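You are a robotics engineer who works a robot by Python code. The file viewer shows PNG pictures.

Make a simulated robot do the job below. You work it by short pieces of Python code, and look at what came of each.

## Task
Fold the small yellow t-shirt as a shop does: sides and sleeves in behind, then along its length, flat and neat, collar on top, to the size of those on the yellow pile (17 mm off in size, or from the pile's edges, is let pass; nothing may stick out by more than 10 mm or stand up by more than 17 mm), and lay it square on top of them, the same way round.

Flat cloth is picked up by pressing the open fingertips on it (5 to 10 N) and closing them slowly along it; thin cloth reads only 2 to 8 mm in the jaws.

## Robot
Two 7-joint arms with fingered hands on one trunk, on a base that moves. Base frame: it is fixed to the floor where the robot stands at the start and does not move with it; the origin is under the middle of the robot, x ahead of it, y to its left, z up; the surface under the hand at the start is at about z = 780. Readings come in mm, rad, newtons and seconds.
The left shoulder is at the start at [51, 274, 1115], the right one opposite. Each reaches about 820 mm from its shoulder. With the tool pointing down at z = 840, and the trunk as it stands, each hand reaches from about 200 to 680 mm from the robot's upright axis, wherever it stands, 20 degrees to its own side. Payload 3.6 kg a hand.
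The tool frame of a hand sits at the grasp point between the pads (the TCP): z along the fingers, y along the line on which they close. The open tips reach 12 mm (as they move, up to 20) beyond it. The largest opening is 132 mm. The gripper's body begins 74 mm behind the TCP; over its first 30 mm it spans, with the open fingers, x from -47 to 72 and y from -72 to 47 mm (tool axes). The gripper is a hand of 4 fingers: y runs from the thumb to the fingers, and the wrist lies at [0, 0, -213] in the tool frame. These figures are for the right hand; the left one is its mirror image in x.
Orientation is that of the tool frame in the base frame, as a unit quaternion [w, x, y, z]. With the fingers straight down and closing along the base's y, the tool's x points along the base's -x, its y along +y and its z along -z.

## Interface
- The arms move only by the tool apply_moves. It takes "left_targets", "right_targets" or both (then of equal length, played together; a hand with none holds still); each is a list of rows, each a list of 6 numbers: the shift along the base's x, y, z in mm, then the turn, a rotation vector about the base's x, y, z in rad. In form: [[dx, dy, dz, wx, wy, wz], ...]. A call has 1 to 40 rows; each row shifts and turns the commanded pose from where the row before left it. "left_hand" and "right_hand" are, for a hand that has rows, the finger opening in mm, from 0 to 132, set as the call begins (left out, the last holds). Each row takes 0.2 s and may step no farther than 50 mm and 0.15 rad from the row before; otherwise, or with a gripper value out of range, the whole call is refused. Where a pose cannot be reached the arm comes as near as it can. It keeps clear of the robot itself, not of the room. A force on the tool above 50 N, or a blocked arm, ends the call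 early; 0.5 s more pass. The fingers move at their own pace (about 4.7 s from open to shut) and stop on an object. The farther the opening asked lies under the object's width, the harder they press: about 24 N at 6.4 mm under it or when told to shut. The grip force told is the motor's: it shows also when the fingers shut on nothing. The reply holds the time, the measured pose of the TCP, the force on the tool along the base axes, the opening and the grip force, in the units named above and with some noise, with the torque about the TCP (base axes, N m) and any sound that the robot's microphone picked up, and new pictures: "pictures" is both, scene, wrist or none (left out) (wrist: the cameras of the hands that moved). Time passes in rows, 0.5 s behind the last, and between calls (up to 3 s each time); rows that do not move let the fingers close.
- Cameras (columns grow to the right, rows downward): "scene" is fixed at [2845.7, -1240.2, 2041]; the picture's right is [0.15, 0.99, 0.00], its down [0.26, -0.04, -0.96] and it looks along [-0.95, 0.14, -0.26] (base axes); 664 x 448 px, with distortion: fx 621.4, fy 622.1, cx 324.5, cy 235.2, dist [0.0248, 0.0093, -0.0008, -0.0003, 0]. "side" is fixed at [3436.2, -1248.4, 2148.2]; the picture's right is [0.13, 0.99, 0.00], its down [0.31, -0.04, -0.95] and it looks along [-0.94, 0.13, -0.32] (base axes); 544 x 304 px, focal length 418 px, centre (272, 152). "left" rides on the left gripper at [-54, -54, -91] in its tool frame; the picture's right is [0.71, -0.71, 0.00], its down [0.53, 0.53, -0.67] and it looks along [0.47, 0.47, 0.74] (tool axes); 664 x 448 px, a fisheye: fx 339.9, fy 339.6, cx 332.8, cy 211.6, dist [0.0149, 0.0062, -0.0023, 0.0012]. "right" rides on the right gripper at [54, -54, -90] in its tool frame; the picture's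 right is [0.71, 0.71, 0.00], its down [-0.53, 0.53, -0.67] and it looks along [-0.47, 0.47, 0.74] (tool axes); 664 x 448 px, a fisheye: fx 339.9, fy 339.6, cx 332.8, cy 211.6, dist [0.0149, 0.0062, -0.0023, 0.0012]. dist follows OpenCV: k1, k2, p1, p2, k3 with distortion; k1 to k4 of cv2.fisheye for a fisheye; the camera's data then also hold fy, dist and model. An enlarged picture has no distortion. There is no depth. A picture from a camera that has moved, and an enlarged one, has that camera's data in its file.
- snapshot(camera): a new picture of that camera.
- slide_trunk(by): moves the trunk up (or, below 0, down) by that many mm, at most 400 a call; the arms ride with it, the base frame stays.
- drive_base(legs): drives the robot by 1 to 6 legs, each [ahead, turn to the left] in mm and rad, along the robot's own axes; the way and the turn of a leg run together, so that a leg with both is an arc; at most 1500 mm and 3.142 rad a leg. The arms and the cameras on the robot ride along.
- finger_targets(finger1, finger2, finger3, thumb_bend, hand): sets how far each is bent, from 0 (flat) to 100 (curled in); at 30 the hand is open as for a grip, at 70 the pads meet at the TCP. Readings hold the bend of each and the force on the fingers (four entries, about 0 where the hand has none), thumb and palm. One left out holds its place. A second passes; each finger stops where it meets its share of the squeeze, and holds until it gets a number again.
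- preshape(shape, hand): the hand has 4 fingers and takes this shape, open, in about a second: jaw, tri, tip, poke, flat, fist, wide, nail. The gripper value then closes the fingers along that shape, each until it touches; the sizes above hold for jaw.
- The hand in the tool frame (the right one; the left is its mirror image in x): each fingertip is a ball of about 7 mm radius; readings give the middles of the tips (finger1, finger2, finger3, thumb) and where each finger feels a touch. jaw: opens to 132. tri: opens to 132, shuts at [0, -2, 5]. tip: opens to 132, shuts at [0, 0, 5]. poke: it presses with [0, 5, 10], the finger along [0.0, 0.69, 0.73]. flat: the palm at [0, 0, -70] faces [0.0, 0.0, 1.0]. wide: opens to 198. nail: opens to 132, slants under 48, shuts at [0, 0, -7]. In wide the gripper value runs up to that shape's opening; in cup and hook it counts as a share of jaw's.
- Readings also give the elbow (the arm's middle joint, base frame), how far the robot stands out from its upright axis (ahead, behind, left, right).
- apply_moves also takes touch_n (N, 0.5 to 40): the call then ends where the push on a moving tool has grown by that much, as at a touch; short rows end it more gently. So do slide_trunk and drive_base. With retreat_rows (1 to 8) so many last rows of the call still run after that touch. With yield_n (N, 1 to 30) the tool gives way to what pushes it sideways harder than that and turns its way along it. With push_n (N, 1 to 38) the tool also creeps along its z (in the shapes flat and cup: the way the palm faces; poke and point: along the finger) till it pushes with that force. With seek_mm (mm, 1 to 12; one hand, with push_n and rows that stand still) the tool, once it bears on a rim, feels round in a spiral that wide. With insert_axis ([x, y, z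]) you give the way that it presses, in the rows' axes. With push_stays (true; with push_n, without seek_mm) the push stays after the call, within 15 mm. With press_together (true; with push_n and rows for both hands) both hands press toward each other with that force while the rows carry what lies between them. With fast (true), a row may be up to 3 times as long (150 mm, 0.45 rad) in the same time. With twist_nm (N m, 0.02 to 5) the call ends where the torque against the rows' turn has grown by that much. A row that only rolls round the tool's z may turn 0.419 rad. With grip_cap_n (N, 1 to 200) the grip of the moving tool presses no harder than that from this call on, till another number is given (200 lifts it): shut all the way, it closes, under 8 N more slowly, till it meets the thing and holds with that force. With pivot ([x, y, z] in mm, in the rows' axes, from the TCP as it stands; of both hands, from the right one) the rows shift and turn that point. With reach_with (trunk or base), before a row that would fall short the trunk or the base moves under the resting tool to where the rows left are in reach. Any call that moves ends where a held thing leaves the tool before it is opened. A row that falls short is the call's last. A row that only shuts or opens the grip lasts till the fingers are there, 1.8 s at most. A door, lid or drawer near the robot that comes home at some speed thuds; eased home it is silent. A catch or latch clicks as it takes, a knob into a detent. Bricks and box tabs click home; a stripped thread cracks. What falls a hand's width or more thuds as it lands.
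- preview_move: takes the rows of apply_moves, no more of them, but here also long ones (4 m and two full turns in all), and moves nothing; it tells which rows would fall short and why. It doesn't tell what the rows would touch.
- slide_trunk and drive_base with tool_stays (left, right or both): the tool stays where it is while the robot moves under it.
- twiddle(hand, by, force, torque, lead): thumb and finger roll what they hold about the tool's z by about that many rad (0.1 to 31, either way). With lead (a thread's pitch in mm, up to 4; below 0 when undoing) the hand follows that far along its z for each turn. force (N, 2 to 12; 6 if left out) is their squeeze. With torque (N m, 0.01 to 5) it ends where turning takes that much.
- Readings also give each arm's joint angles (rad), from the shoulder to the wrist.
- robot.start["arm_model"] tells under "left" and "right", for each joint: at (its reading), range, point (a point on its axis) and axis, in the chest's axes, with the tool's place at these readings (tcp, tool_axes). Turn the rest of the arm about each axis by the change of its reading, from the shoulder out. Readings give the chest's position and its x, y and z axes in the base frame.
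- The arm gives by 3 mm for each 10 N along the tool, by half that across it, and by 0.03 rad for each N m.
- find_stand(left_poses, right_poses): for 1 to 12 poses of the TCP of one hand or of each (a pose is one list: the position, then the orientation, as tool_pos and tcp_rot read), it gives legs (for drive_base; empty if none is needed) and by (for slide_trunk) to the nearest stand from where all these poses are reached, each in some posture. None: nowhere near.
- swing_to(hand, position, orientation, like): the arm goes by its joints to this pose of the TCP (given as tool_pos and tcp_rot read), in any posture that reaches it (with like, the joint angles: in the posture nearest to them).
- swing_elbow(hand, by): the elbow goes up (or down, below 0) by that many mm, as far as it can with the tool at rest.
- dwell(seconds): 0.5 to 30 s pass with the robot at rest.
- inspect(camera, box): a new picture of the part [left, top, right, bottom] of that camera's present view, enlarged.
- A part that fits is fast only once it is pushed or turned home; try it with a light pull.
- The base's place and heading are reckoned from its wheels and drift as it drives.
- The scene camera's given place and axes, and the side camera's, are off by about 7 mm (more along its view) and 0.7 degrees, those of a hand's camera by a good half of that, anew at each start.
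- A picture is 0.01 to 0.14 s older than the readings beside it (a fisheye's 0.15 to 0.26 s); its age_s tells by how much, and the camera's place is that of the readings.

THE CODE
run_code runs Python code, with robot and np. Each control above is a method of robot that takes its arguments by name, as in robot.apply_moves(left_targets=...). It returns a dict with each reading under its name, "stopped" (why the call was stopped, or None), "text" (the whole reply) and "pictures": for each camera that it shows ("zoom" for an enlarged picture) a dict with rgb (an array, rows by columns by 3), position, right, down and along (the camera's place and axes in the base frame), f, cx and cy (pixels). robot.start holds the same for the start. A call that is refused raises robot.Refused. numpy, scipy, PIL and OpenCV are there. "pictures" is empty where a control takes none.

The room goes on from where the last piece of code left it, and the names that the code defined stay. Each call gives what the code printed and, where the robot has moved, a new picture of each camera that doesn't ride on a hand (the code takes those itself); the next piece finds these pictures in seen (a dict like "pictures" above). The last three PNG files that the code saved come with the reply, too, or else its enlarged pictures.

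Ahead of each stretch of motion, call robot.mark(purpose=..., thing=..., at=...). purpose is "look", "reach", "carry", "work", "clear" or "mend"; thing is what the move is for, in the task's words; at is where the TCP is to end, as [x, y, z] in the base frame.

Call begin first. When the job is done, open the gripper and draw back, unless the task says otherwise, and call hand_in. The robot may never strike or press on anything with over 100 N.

Request:
begin()

```text
The code runs in /workdir/runs/start0.
time: 0.0
left_tool_pos: [407.4, 307.4, 1100.5]
left_tcp_rot: [-0.005, -0.003, 1.0, 0.001]
left_ft_force: [0.0, 0.0, 0.0]
left_moment: [0.0, 0.0, 0.0]
left_width: 131.8
left_finger_force: 0.0
left_shape: jaw
left_bend: [30.0, 30.0, 30.0, 30.0]
left_finger forces: [0.1, 0.0, 0.0, 0.0, 0.0, 0.0]
left_fingertips: [[-72.5, -0.1, 5.1], [0.4, 72.3, 4.5], [73.0, 0.3, 4.8], [0.1, -72.0, 5.0]]
left_joint angles: [2.087, 1.408, -1.559, 1.834, -1.033, 1.709, -0.712]
left_elbow: [202.9, 503.9, 1262.9]
right_tool_pos: [478.9, -41.4, 1111.1]
right_tcp_rot: [-0.002, -0.002, 1.0, 0.002]
right_ft_force: [0.0, 0.0, 0.0]
right_moment: [0.0, 0.0, 0.0]
right_width: 131.8
right_finger_force: 0.1
right_shape: jaw
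right_bend: [30.0, 30.0, 30.0, 30.0]
right_finger forces: [0.0, 0.0, 0.0, 0.0, 0.0, 0.0]
right_fingertips: [[71.4, 0.4, 4.9], [0.6, 71.6, 5.1], [-72.1, 0.4, 5.2], [0.5, -72.8, 4.5]]
right_joint angles: [2.112, 0.574, -1.442, 1.187, 2.093, -1.709, -0.497]
right_elbow: [321.9, -280.1, 1271.0]
trunk travel left (down, up): [-364.0, 312.0]
robot x, y, heading: [-0.6, -0.8, 0.003]
stands out: [560.0, 250.0, 580.0, 350.0]
chest position: [12.6, -0.1, 1086.3]
chest axes: [[0.9984, 0.0, -0.056], [0.0, 1.0, 0.0], [0.056, 0.0, 0.9984]]
at 0 s; pictures: scene, side
```

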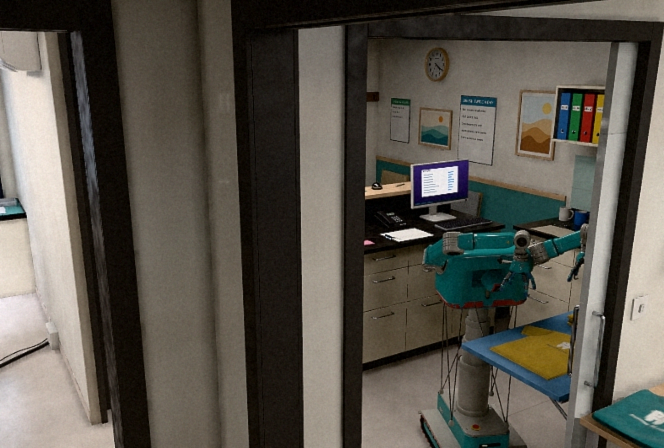

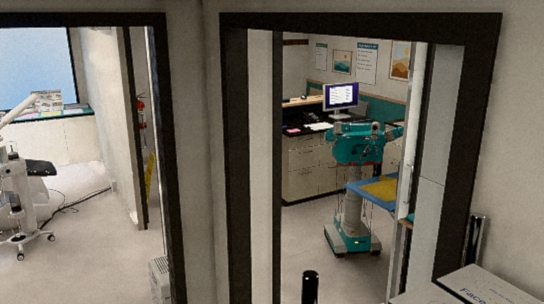

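```python
from PIL import Image
import json
def save(p,name,scale=1):
    im=Image.fromarray(np.asarray(p['rgb']).astype(np.uint8))
    if scale!=1: im=im.resize((int(im.width*scale),int(im.height*scale)),Image.LANCZOS)
    im.save(name)
L=robot.snapshot(camera='left'); R=robot.snapshot(camera='right')
print(L['text']); print(L['pictures'].keys())
pl=L['pictures']['left']; pr=R['pictures']['right']
print({k:v for k,v in pl.items() if k!='rgb'})
print({k:v for k,v in pr.items() if k!='rgb'})
save(pl,'l0.png',2); save(pr,'r0.png',2)
z=robot.inspect(camera='scene',box=[440,270,664,448]); save(z['pictures']['zoom'],'z0.png')
print({k:v for k,v in robot.start.items() if k not in('pictures','text')})
```

```text
taken
dict_keys(['left'])
{'position': array([ 461.6,  253.6, 1190.1]), 'right': array([-0.7039, -0.7103,  0.0058]), 'down': array([-0.5218,  0.5228,  0.6742]), 'along': array([-0.4818,  0.4716, -0.7386]), 'f': 339.9, 'cx': 332.8, 'cy': 211.6, 'fy': 339.6, 'dist': array([ 0.0149,  0.0062, -0.0023,  0.0012]), 'model': 'fisheye', 'age_s': 0.205}
{'position': array([ 425.8,  -95.5, 1200.9]), 'right': array([-0.7085,  0.7057,  0.005 ]), 'down': array([0.5274, 0.5248, 0.6682]), 'along': array([ 0.469 ,  0.4761, -0.7439]), 'f': 339.9, 'cx': 332.8, 'cy': 211.6, 'fy': 339.6, 'dist': array([ 0.0149,  0.0062, -0.0023,  0.0012]), 'model': 'fisheye', 'age_s': 0.181}
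{'stopped': None, 'time': 0.0, 'left_tool_pos': [407.4, 307.4, 1100.5], 'left_tcp_rot': [-0.005, -0.003, 1.0, 0.001], 'left_ft_force': [0.0, 0.0, 0.0], 'left_moment': [0.0, 0.0, 0.0], 'left_width': 131.8, 'left_finger_force': 0.0, 'left_shape': 'jaw', 'left_bend': [30.0, 30.0, 30.0, 30.0], 'left_finger forces': [0.1, 0.0, 0.0, 0.0, 0.0, 0.0], 'left_fingertips': [[-72.5, -0.1, 5.1], [0.4, 72.3, 4.5], [73.0, 0.3, 4.8], [0.1, -72.0, 5.0]], 'left_joint angles': [2.087, 1.408, -1.559, 1.834, -1.033, 1.709, -0.712], 'left_elbow': [202.9, 503.9, 1262.9], 'right_tool_pos': [478.9, -41.4, 1111.1], 'right_tcp_rot': [-0.002, -0.002, 1.0, 0.002], 'right_ft_force': [0.0, 0.0, 0.0], 'right_moment': [0.0, 0.0, 0.0], 'right_width': 131.8, 'right_finger_force': 0.1, 'right_shape': 'jaw', 'right_bend': [30.0, 30.0, 30.0, 30.0], 'right_finger forces': [0.0, 0.0, 0.0, 0.0, 0.0, 0.0], 'right_fingertips': [[71.4, 0.4, 4.9], [0.6, 71.6, 5.1], [-72.1, 0.4, 5.2], [0.5, -72.8, 4.5]], 'right_joint angles': [2.112, 0.574, -1.442, 1.187, 2.093, -1.709, -0.497], 'right_elbow': [321.9, -280.1, 1271.0], 'trunk travel left (down, up)': [-364.0, 312.0], 'robot x, y, heading': [-0.6, -0.8, 0.003], 'stands out': [560.0, 250.0, 580.0, 350.0], 'chest position': [12.6, -0.1, 1086.3], 'chest axes': [[0.9984, 0.0, -0.056], [0.0, 1.0, 0.0], [0.056, 0.0, 0.9984]], 'arm_model': {'left': {'at': [2.08689, 1.40813, -1.5591, 1.83399, -1.03271, 1.70885, -0.71262], 'range': [[-1.15192, 2.96706], [-0.40143, 2.56563], [-2.56563, 2.56563], [0.03491, 2.51327], [-2.86234, 2.86234], [-2.00713, 2.00713], [-3.00197, 3.00197]], 'point': [[18.9, 214.5, 1.5], [36.4, 273.7, 30.2], [72.7, 347.6, 74.7], [179.9, 503.8, 187.2], [256.1, 453.0, 218.2], [382.3, 306.9, 250.8], [384.9, 307.0, 195.8]], 'axis': [[0.0003, -0.9553, -0.2956], [-0.4942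, -0.2571, 0.8305], [-0.3878, -0.7898, -0.4752], [0.5033, 0.2505, -0.827], [-0.6447, 0.7461, -0.1664], [0.752, 0.6581, 0.0373], [-0.0473, -0.0026, 0.9989]], 'slides': [False, False, False, False, False, False, False], 'tcp': [392.4, 307.5, 38.1], 'tool_axes': [[-0.9989, -0.0056, -0.0473], [-0.0057, 1.0, 0.0024], [0.0473, 0.0026, -0.9989]]}, 'right': {'at': [2.11132, 0.57386, -1.44234, 1.18665, 2.09335, -1.7078, -0.49672], 'range': [[-1.15192, 2.96706], [-0.40143, 2.56563], [-2.56563, 2.56563], [0.03491, 2.51327], [-2.86234, 2.86234], [-2.00713, 2.00713], [-3.00197, 3.00197]], 'point': [[18.9, -214.6, 1.5], [36.1, -273.7, 30.6], [113.3, -284.1, 82.4], [298.3, -279.9, 202.1], [361.3, -213.3, 232.8], [451.7, -42.6, 265.2], [454.6, -42.4, 210.3]], 'axis': [[-0.0003, -0.9554, 0.2955], [0.5153, -0.2534, -0.8187], [0.825, -0.112, 0.554], [-0.5408, 0.1282, 0.8313], [0.4613, 0.8717, 0.1657], [0.8794, -0.4739, 0.0449], [0.0535, 0.0047, -0.9986]], 'slides': [False, False, False, False, False, False, False], 'tcp': [463.1, -41.6, 52.7], 'tool_axes': [[-0.9986, -0.003, -0.0535], [-0.0033, 1.0, 0.0046], [0.0535, 0.0047, -0.9986]]}}}
at 0 s; pictures: l0.png, r0.png, z0.png
```

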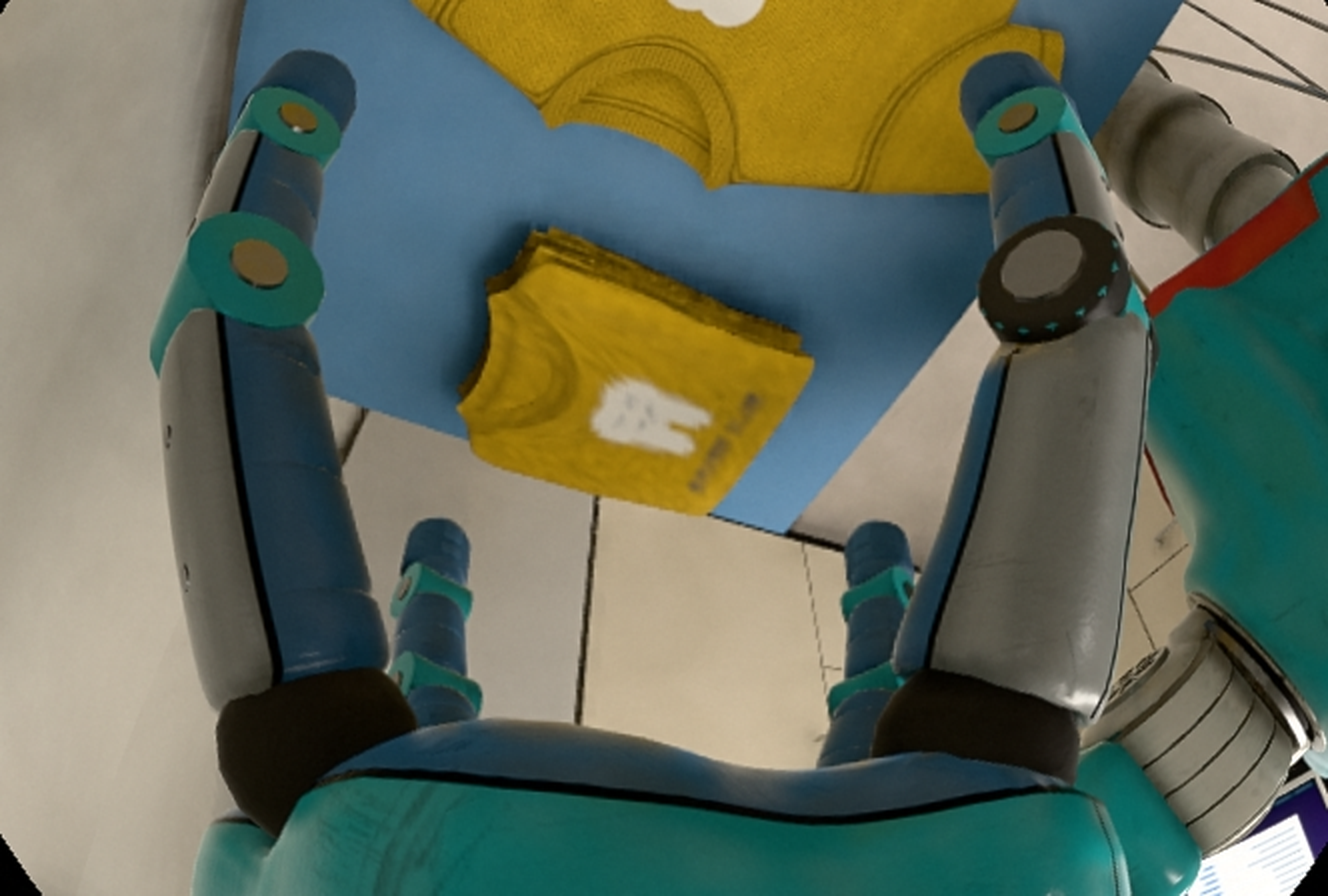

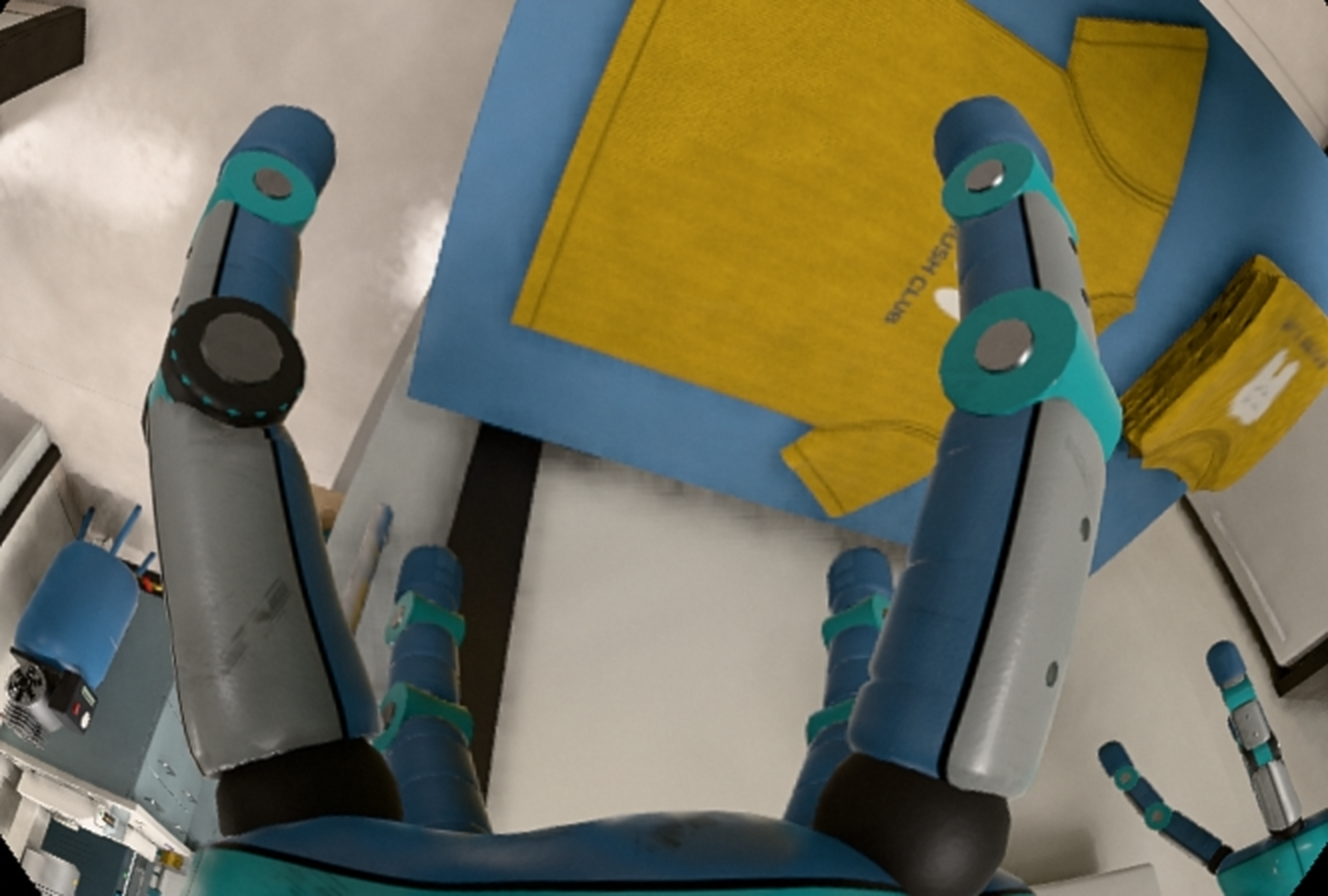

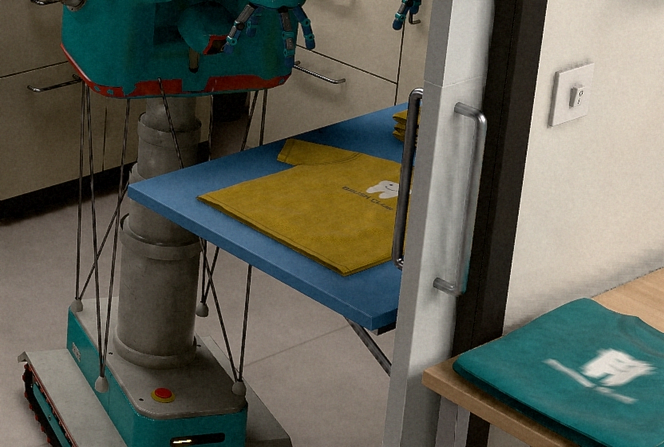

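```python
import cv2
from PIL import ImageDraw
def proj(p,P):
    P=np.asarray(P,float); sh=P.shape[:-1]; P=P.reshape(-1,3)
    d=P-np.asarray(p['position'])
    x=d@np.asarray(p['right']); y=d@np.asarray(p['down']); z=d@np.asarray(p['along'])
    f=p['f']; fy=p.get('fy',f)
    if p.get('model')=='fisheye':
        r=np.hypot(x,y); th=np.arctan2(r,z); k=p['dist']
        td=th*(1+k[0]*th**2+k[1]*th**4+k[2]*th**6+k[3]*th**8)
        s=td/np.maximum(r,1e-9); u=f*x*s+p['cx']; v=fy*y*s+p['cy']
        bad=th>1.5
    else:
        a=x/z;b=y/z
        if p.get('dist') is not None:
            k1,k2,p1,p2,k3=p['dist']; r2=a*a+b*b; g=1+k1*r2+k2*r2**2+k3*r2**3
            a,b=a*g+2*p1*a*b+p2*(r2+2*a*a), b*g+p1*(r2+2*b*b)+2*p2*a*b
        u=f*a+p['cx']; v=fy*b+p['cy']; bad=z<=0
    u=np.where(bad,-1e4,u)
    return np.stack([u,v],-1).reshape(sh+(2,))
def ray(p,u,v):
    f=p['f']; fy=p.get('fy',f); a=(u-p['cx'])/f; b=(v-p['cy'])/fy
    if p.get('model')=='fisheye':
        td=np.hypot(a,b); k=p['dist']; th=td
        for i in range(20): th=td/(1+k[0]*th**2+k[1]*th**4+k[2]*th**6+k[3]*th**8)
        c=np.array([a/td*np.sin(th),b/td*np.sin(th),np.cos(th)])
    else:
        if p.get('dist') is not None:
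            a,b=cv2.undistortPoints(np.array([[[a,b]]],float),np.eye(3),np.array(p['dist'],float))[0,0]
        c=np.array([a,b,1.])
    d=c[0]*np.asarray(p['right'])+c[1]*np.asarray(p['down'])+c[2]*np.asarray(p['along'])
    return d/np.linalg.norm(d)
def bp(p,u,v,z=780):
    d=ray(p,u,v); o=np.asarray(p['position']); return o+d*(z-o[2])/d[2]
def tri(obs):
    A=np.zeros((3,3)); b=np.zeros(3)
    for p,u,v in obs:
        d=ray(p,u,v); M=np.eye(3)-np.outer(d,d); A+=M; b+=M@np.asarray(p['position'])
    X=np.linalg.solve(A,b)
    return X,[np.round(proj(p,X)-[u,v],1) for p,u,v in obs]
def ortho(p,z=780,xr=(150,800),yr=(-400,600),s=1.2,grid=50,name=None,pts=None):
    # picture: up = +x, left = +y
    xs=np.arange(xr[1],xr[0],-1/s); ys=np.arange(yr[1],yr[0],-1/s)
    X,Y=np.meshgrid(xs,ys,indexing='ij')
    uv=proj(p,np.stack([X,Y,np.full_like(X,z)],-1)).astype(np.float32)
    im=cv2.remap(np.asarray(p['rgb']).astype(np.uint8),uv[...,0],uv[...,1],cv2.INTER_CUBIC)
    I=Image.fromarray(im); D=ImageDraw.Draw(I,'RGBA')
    if grid:
        for x in range(int(np.ceil(xr[0]/grid))*grid,int(xr[1]),grid):
            r=(xr[1]-x)*s; D.line([(0,r),(I.width,r)],fill=(255,255,255,70)); D.text((2,r),str(x),fill=(255,60,60,255))
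        for y in range(int(np.ceil(yr[0]/grid))*grid,int(yr[1]),grid):
            c=(yr[1]-y)*s; D.line([(c,0),(c,I.height)],fill=(255,255,255,70)); D.text((c+2,2),str(y),fill=(255,60,60,255))
    if pts is not None:
        for q in pts:
            c=(yr[1]-q[1])*s; r=(xr[1]-q[0])*s; D.ellipse([c-3,r-3,c+3,r+3],outline=(255,0,0,255))
    if name: I.save(name)
    return I
ortho(pl,name='ol.png'); ortho(pr,name='or.png')
sc=robot.start['pictures']['scene']
z=robot.inspect(camera='scene',box=[455,305,585,405]); zs=z['pictures']['zoom']; print({k:v for k,v in zs.items() if k!='rgb'},zs['rgb'].shape)
ortho(zs,name='os.png')
```

```text
{'position': array([ 2845.7, -1240.2,  2041. ]), 'right': array([0.149 , 0.9888, 0.    ]), 'down': array([ 0.2597, -0.0391, -0.9649]), 'along': array([-0.9541,  0.1438, -0.2626]), 'f': 2782.7, 'cx': -540.3, 'cy': -311.2, 'age_s': 0.019} (447, 664, 3)
at 0 s; pictures: ol.png, or.png, os.png
```

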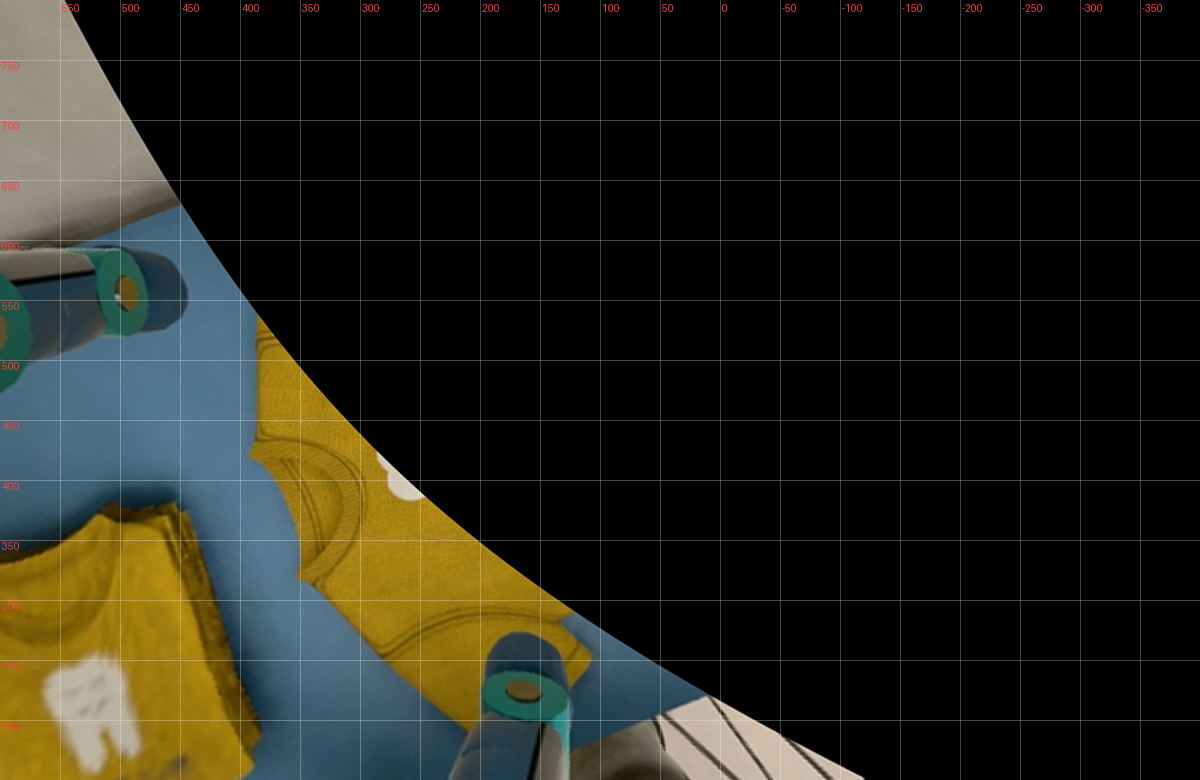

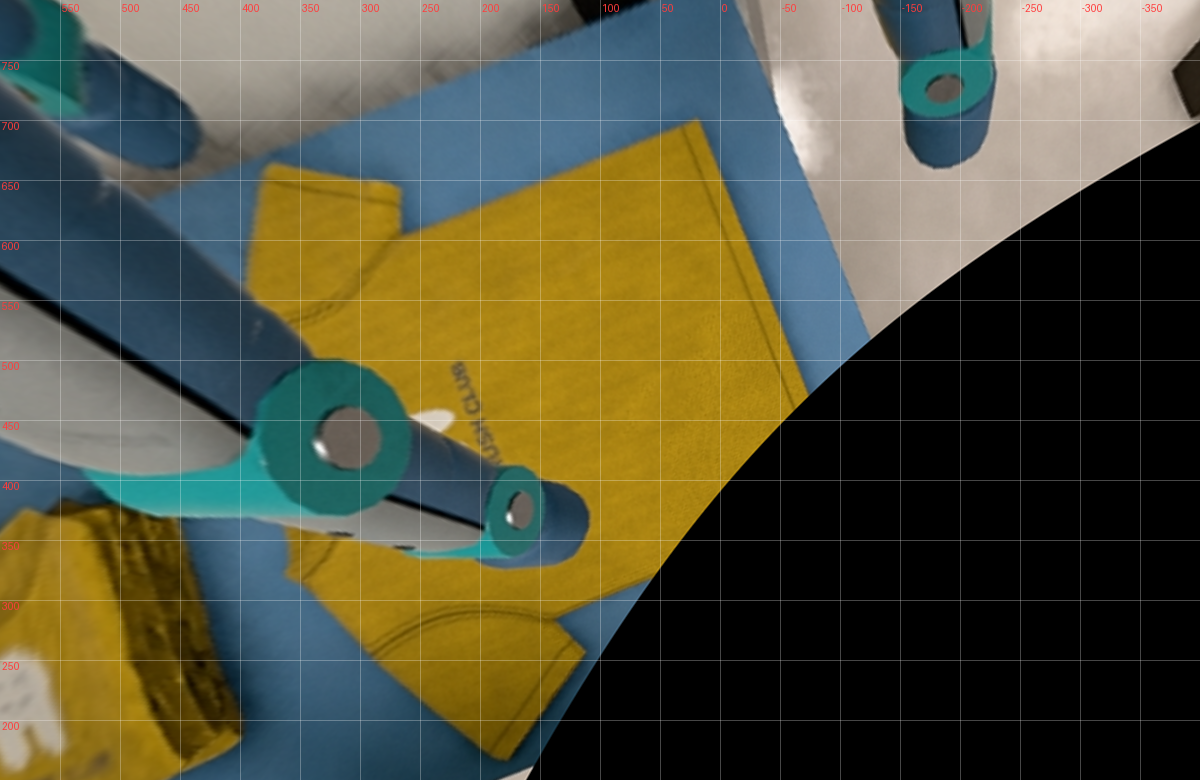

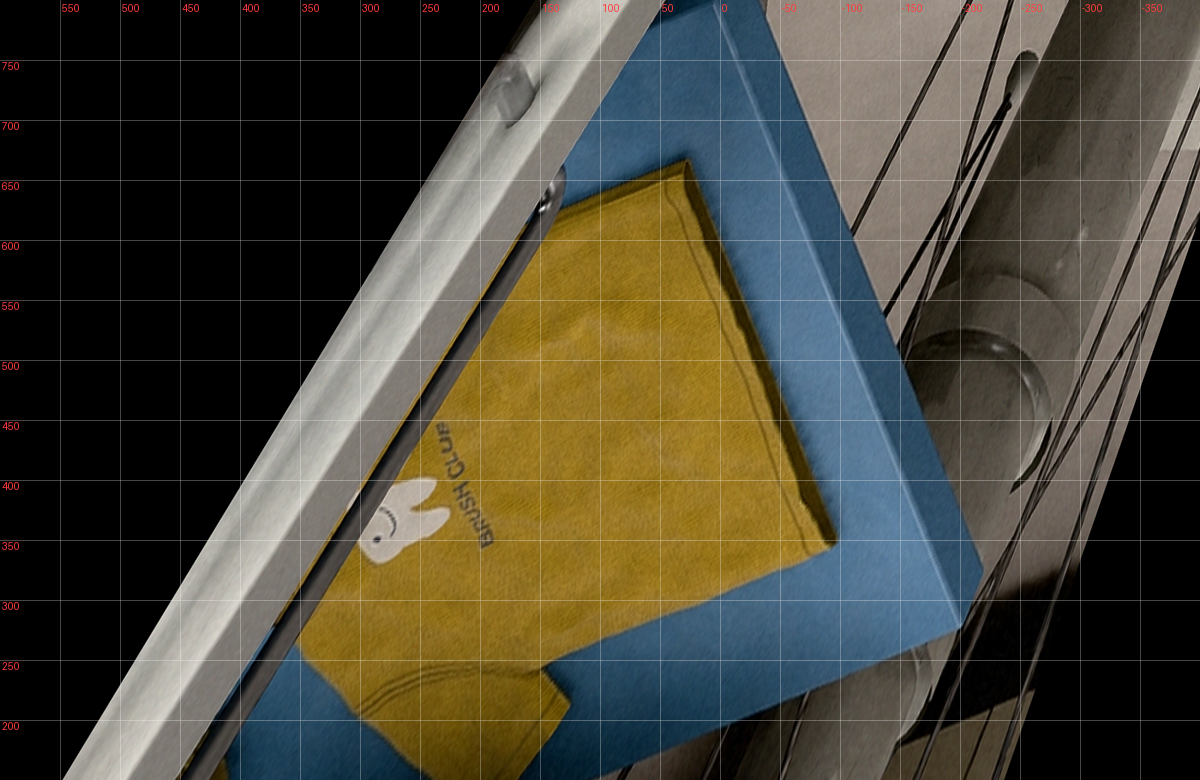

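```python
def zoom(cam,box):
    r=robot.inspect(camera=cam,box=box); return r['pictures']['zoom']
zl=zoom('left',[210,100,430,270]); print({k:v for k,v in zl.items() if k!='rgb'},zl['rgb'].shape); save(zl,'a.png',2)
zr=zoom('right',[540,110,664,260]); print({k:v for k,v in zr.items() if k!='rgb'},zr['rgb'].shape); save(zr,'b.png',2)
zh=zoom('scene',[485,335,560,385]); save(zh,'c.png',2)
```

```text
{'position': array([ 461.6,  253.6, 1190.1]), 'right': array([-0.7039, -0.7103,  0.0058]), 'down': array([-0.5218,  0.5228,  0.6742]), 'along': array([-0.4818,  0.4716, -0.7386]), 'f': 954.6, 'cx': 373.4, 'cy': 415.0, 'age_s': 0.205} (664, 664, 3)
{'position': array([ 425.8,  -95.5, 1200.9]), 'right': array([-0.7085,  0.7057,  0.005 ]), 'down': array([0.5274, 0.5248, 0.6682]), 'along': array([ 0.469 ,  0.4761, -0.7439]), 'f': 838.2, 'cx': -582.1, 'cy': 435.2, 'age_s': 0.181} (664, 664, 3)
at 0 s; pictures: a.png, b.png, c.png
```

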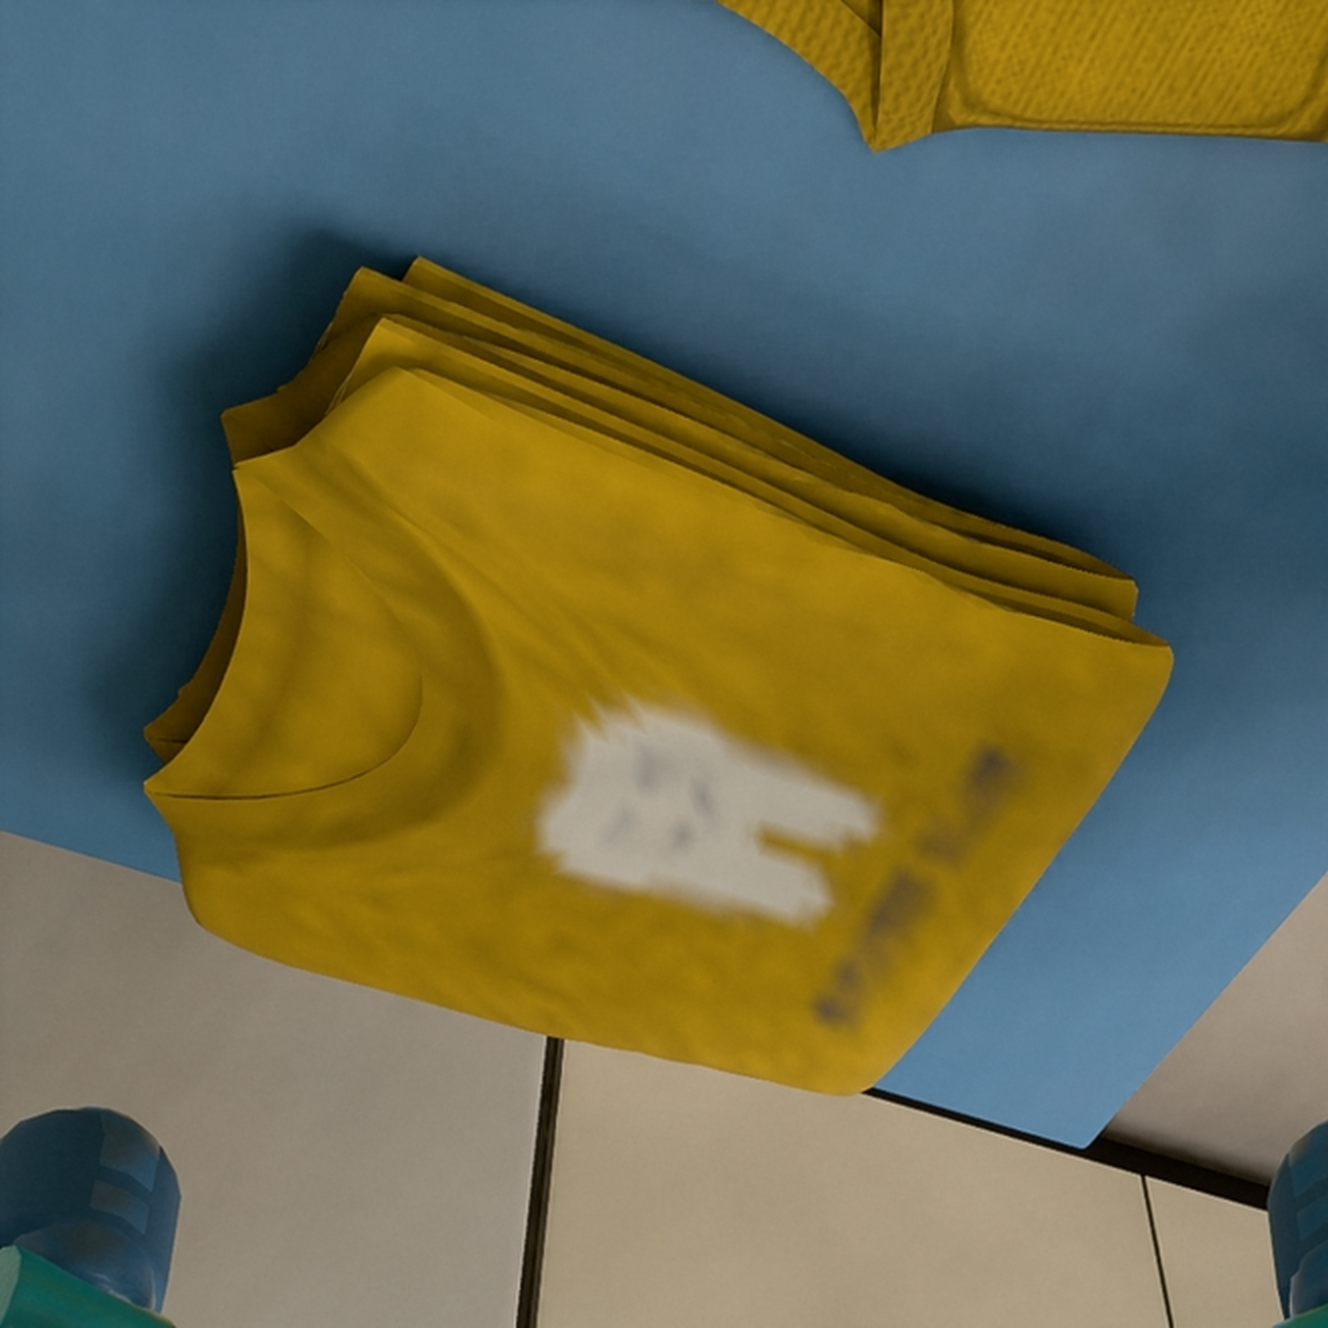

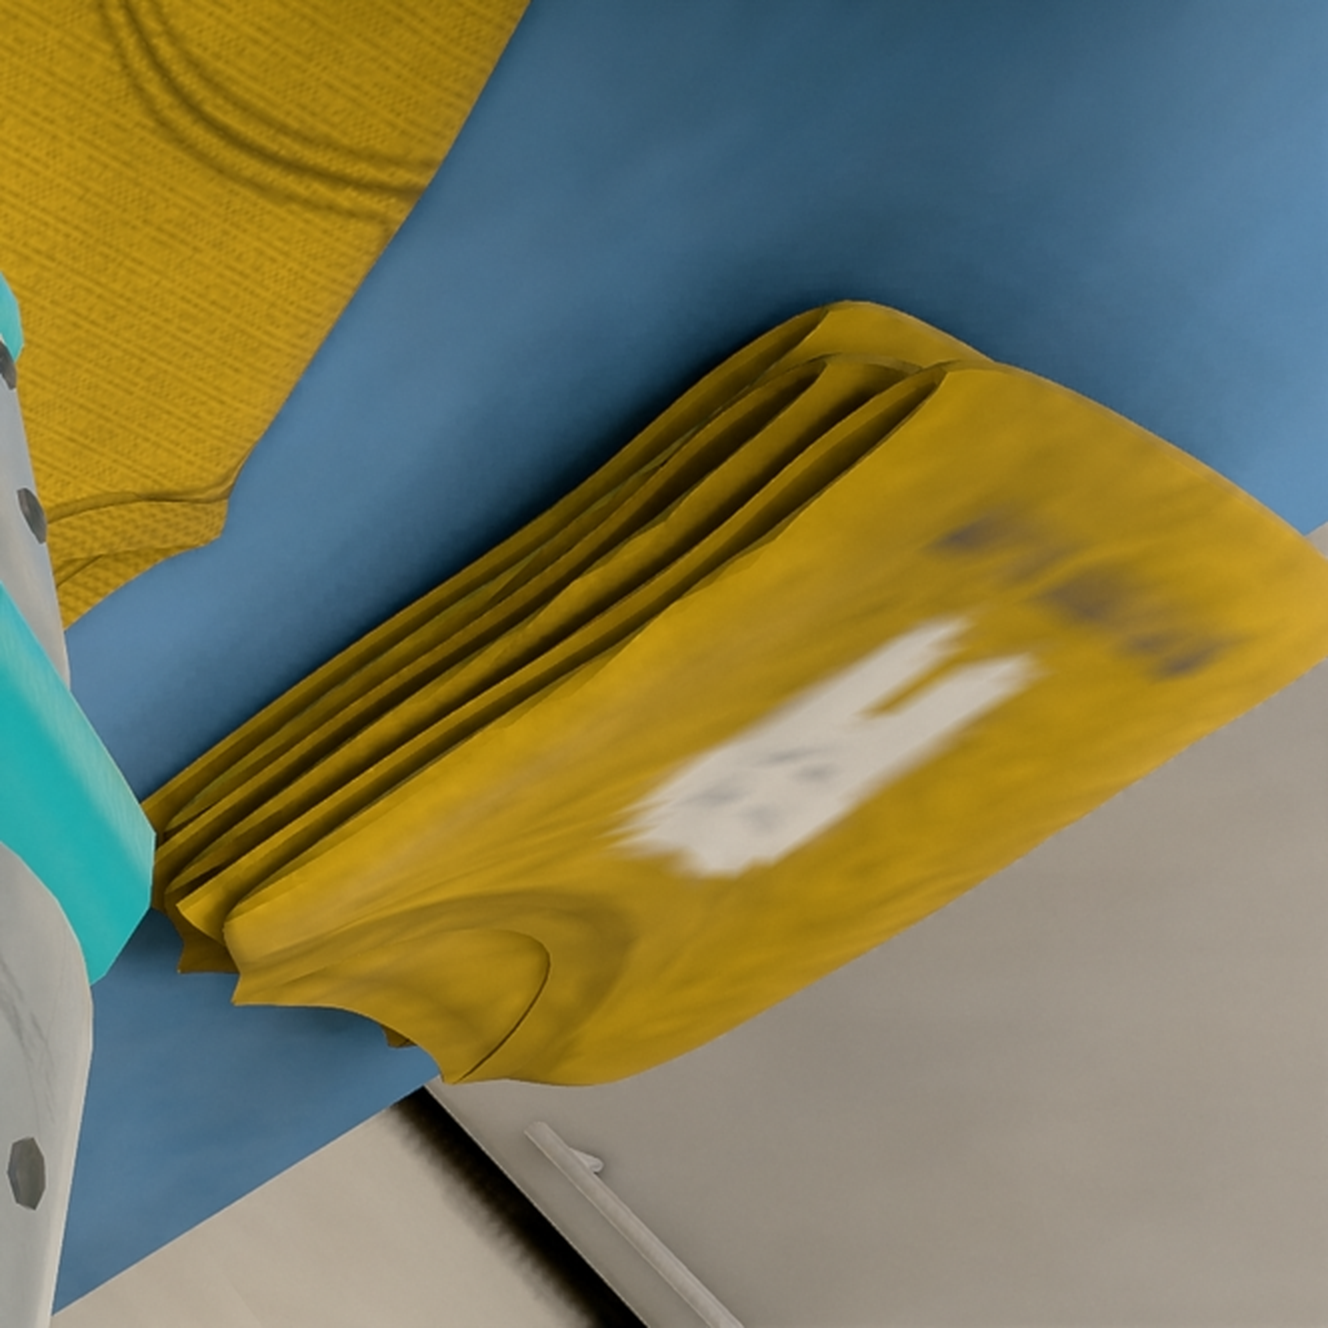

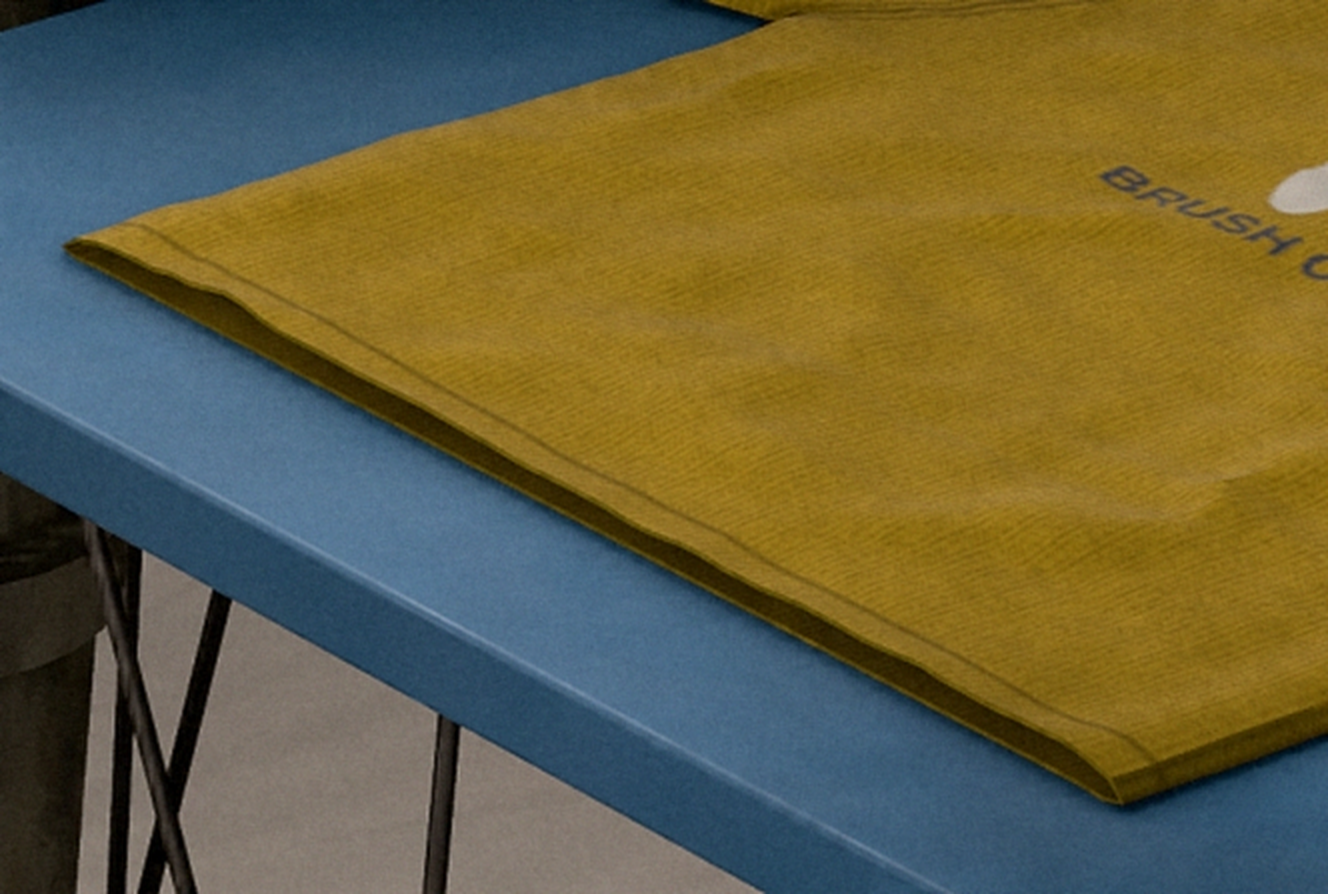

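```python
def T2(a,b): return tri([(zl,a[0]/2-.25,a[1]/2-.25),(zr,b[0]/2-.25,b[1]/2-.25)])
for n,a,b in [('pile collar R',(237,467),(233,1002)),('pile collar L',(146,787),(447,1082)),('shirt collar near',(877,150),(220,540)),('pile shoulder R',(400,368),(228,918)),('pile fold R',(1170,648),(945,372)),('collar front',(421,690),(549,960)),('low collar R',(221,413),(179,972)),('tooth leg',(882,808),(968,620)),('tooth leg2',(830,905),(1035,660))]:
    X,e=T2(a,b); print(n,X.round(1),e)
# rest of the flat shirt
z1=zoom('right',[240,0,440,200]); save(z1,'a.png',2)
z2=zoom('right',[370,170,520,290]); save(z2,'b.png',2)
z3=zoom('left',[190,0,400,110]); save(z3,'c.png',2)
```

```text
pile collar R [384.3 477.1 844.7] [array([-0.1,  0. ]), array([-0. ,  0.1])]
pile collar L [347.8 565.1 846. ] [array([0.9, 1.3]), array([-1.6,  0.2])]
shirt collar near [323.2 349.2 795.1] [array([-0.4, -0.6]), array([ 0.6, -0. ])]
pile shoulder R [374.7 434.4 846. ] [array([0.4, 0.5]), array([-0.6,  0.2])]
pile fold R [203.5 369.4 839.7] [array([0.9, 1.8]), array([-3.3,  0.5])]
collar front [323.4 483.1 866.3] [array([7.3, 9.8]), array([-13.1,   1.2])]
low collar R [390.1 481.2 824.8] [array([0.1, 0.2]), array([-0.2,  0.2])]
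tooth leg [215.5 445.8 848. ] [array([4.4, 7.6]), array([-13.8,   0.9])]
tooth leg2 [201.9 477.  847.1] [array([2.3, 4.3]), array([-8. ,  0.3])]
at 0 s; pictures: a.png, b.png, c.png
```

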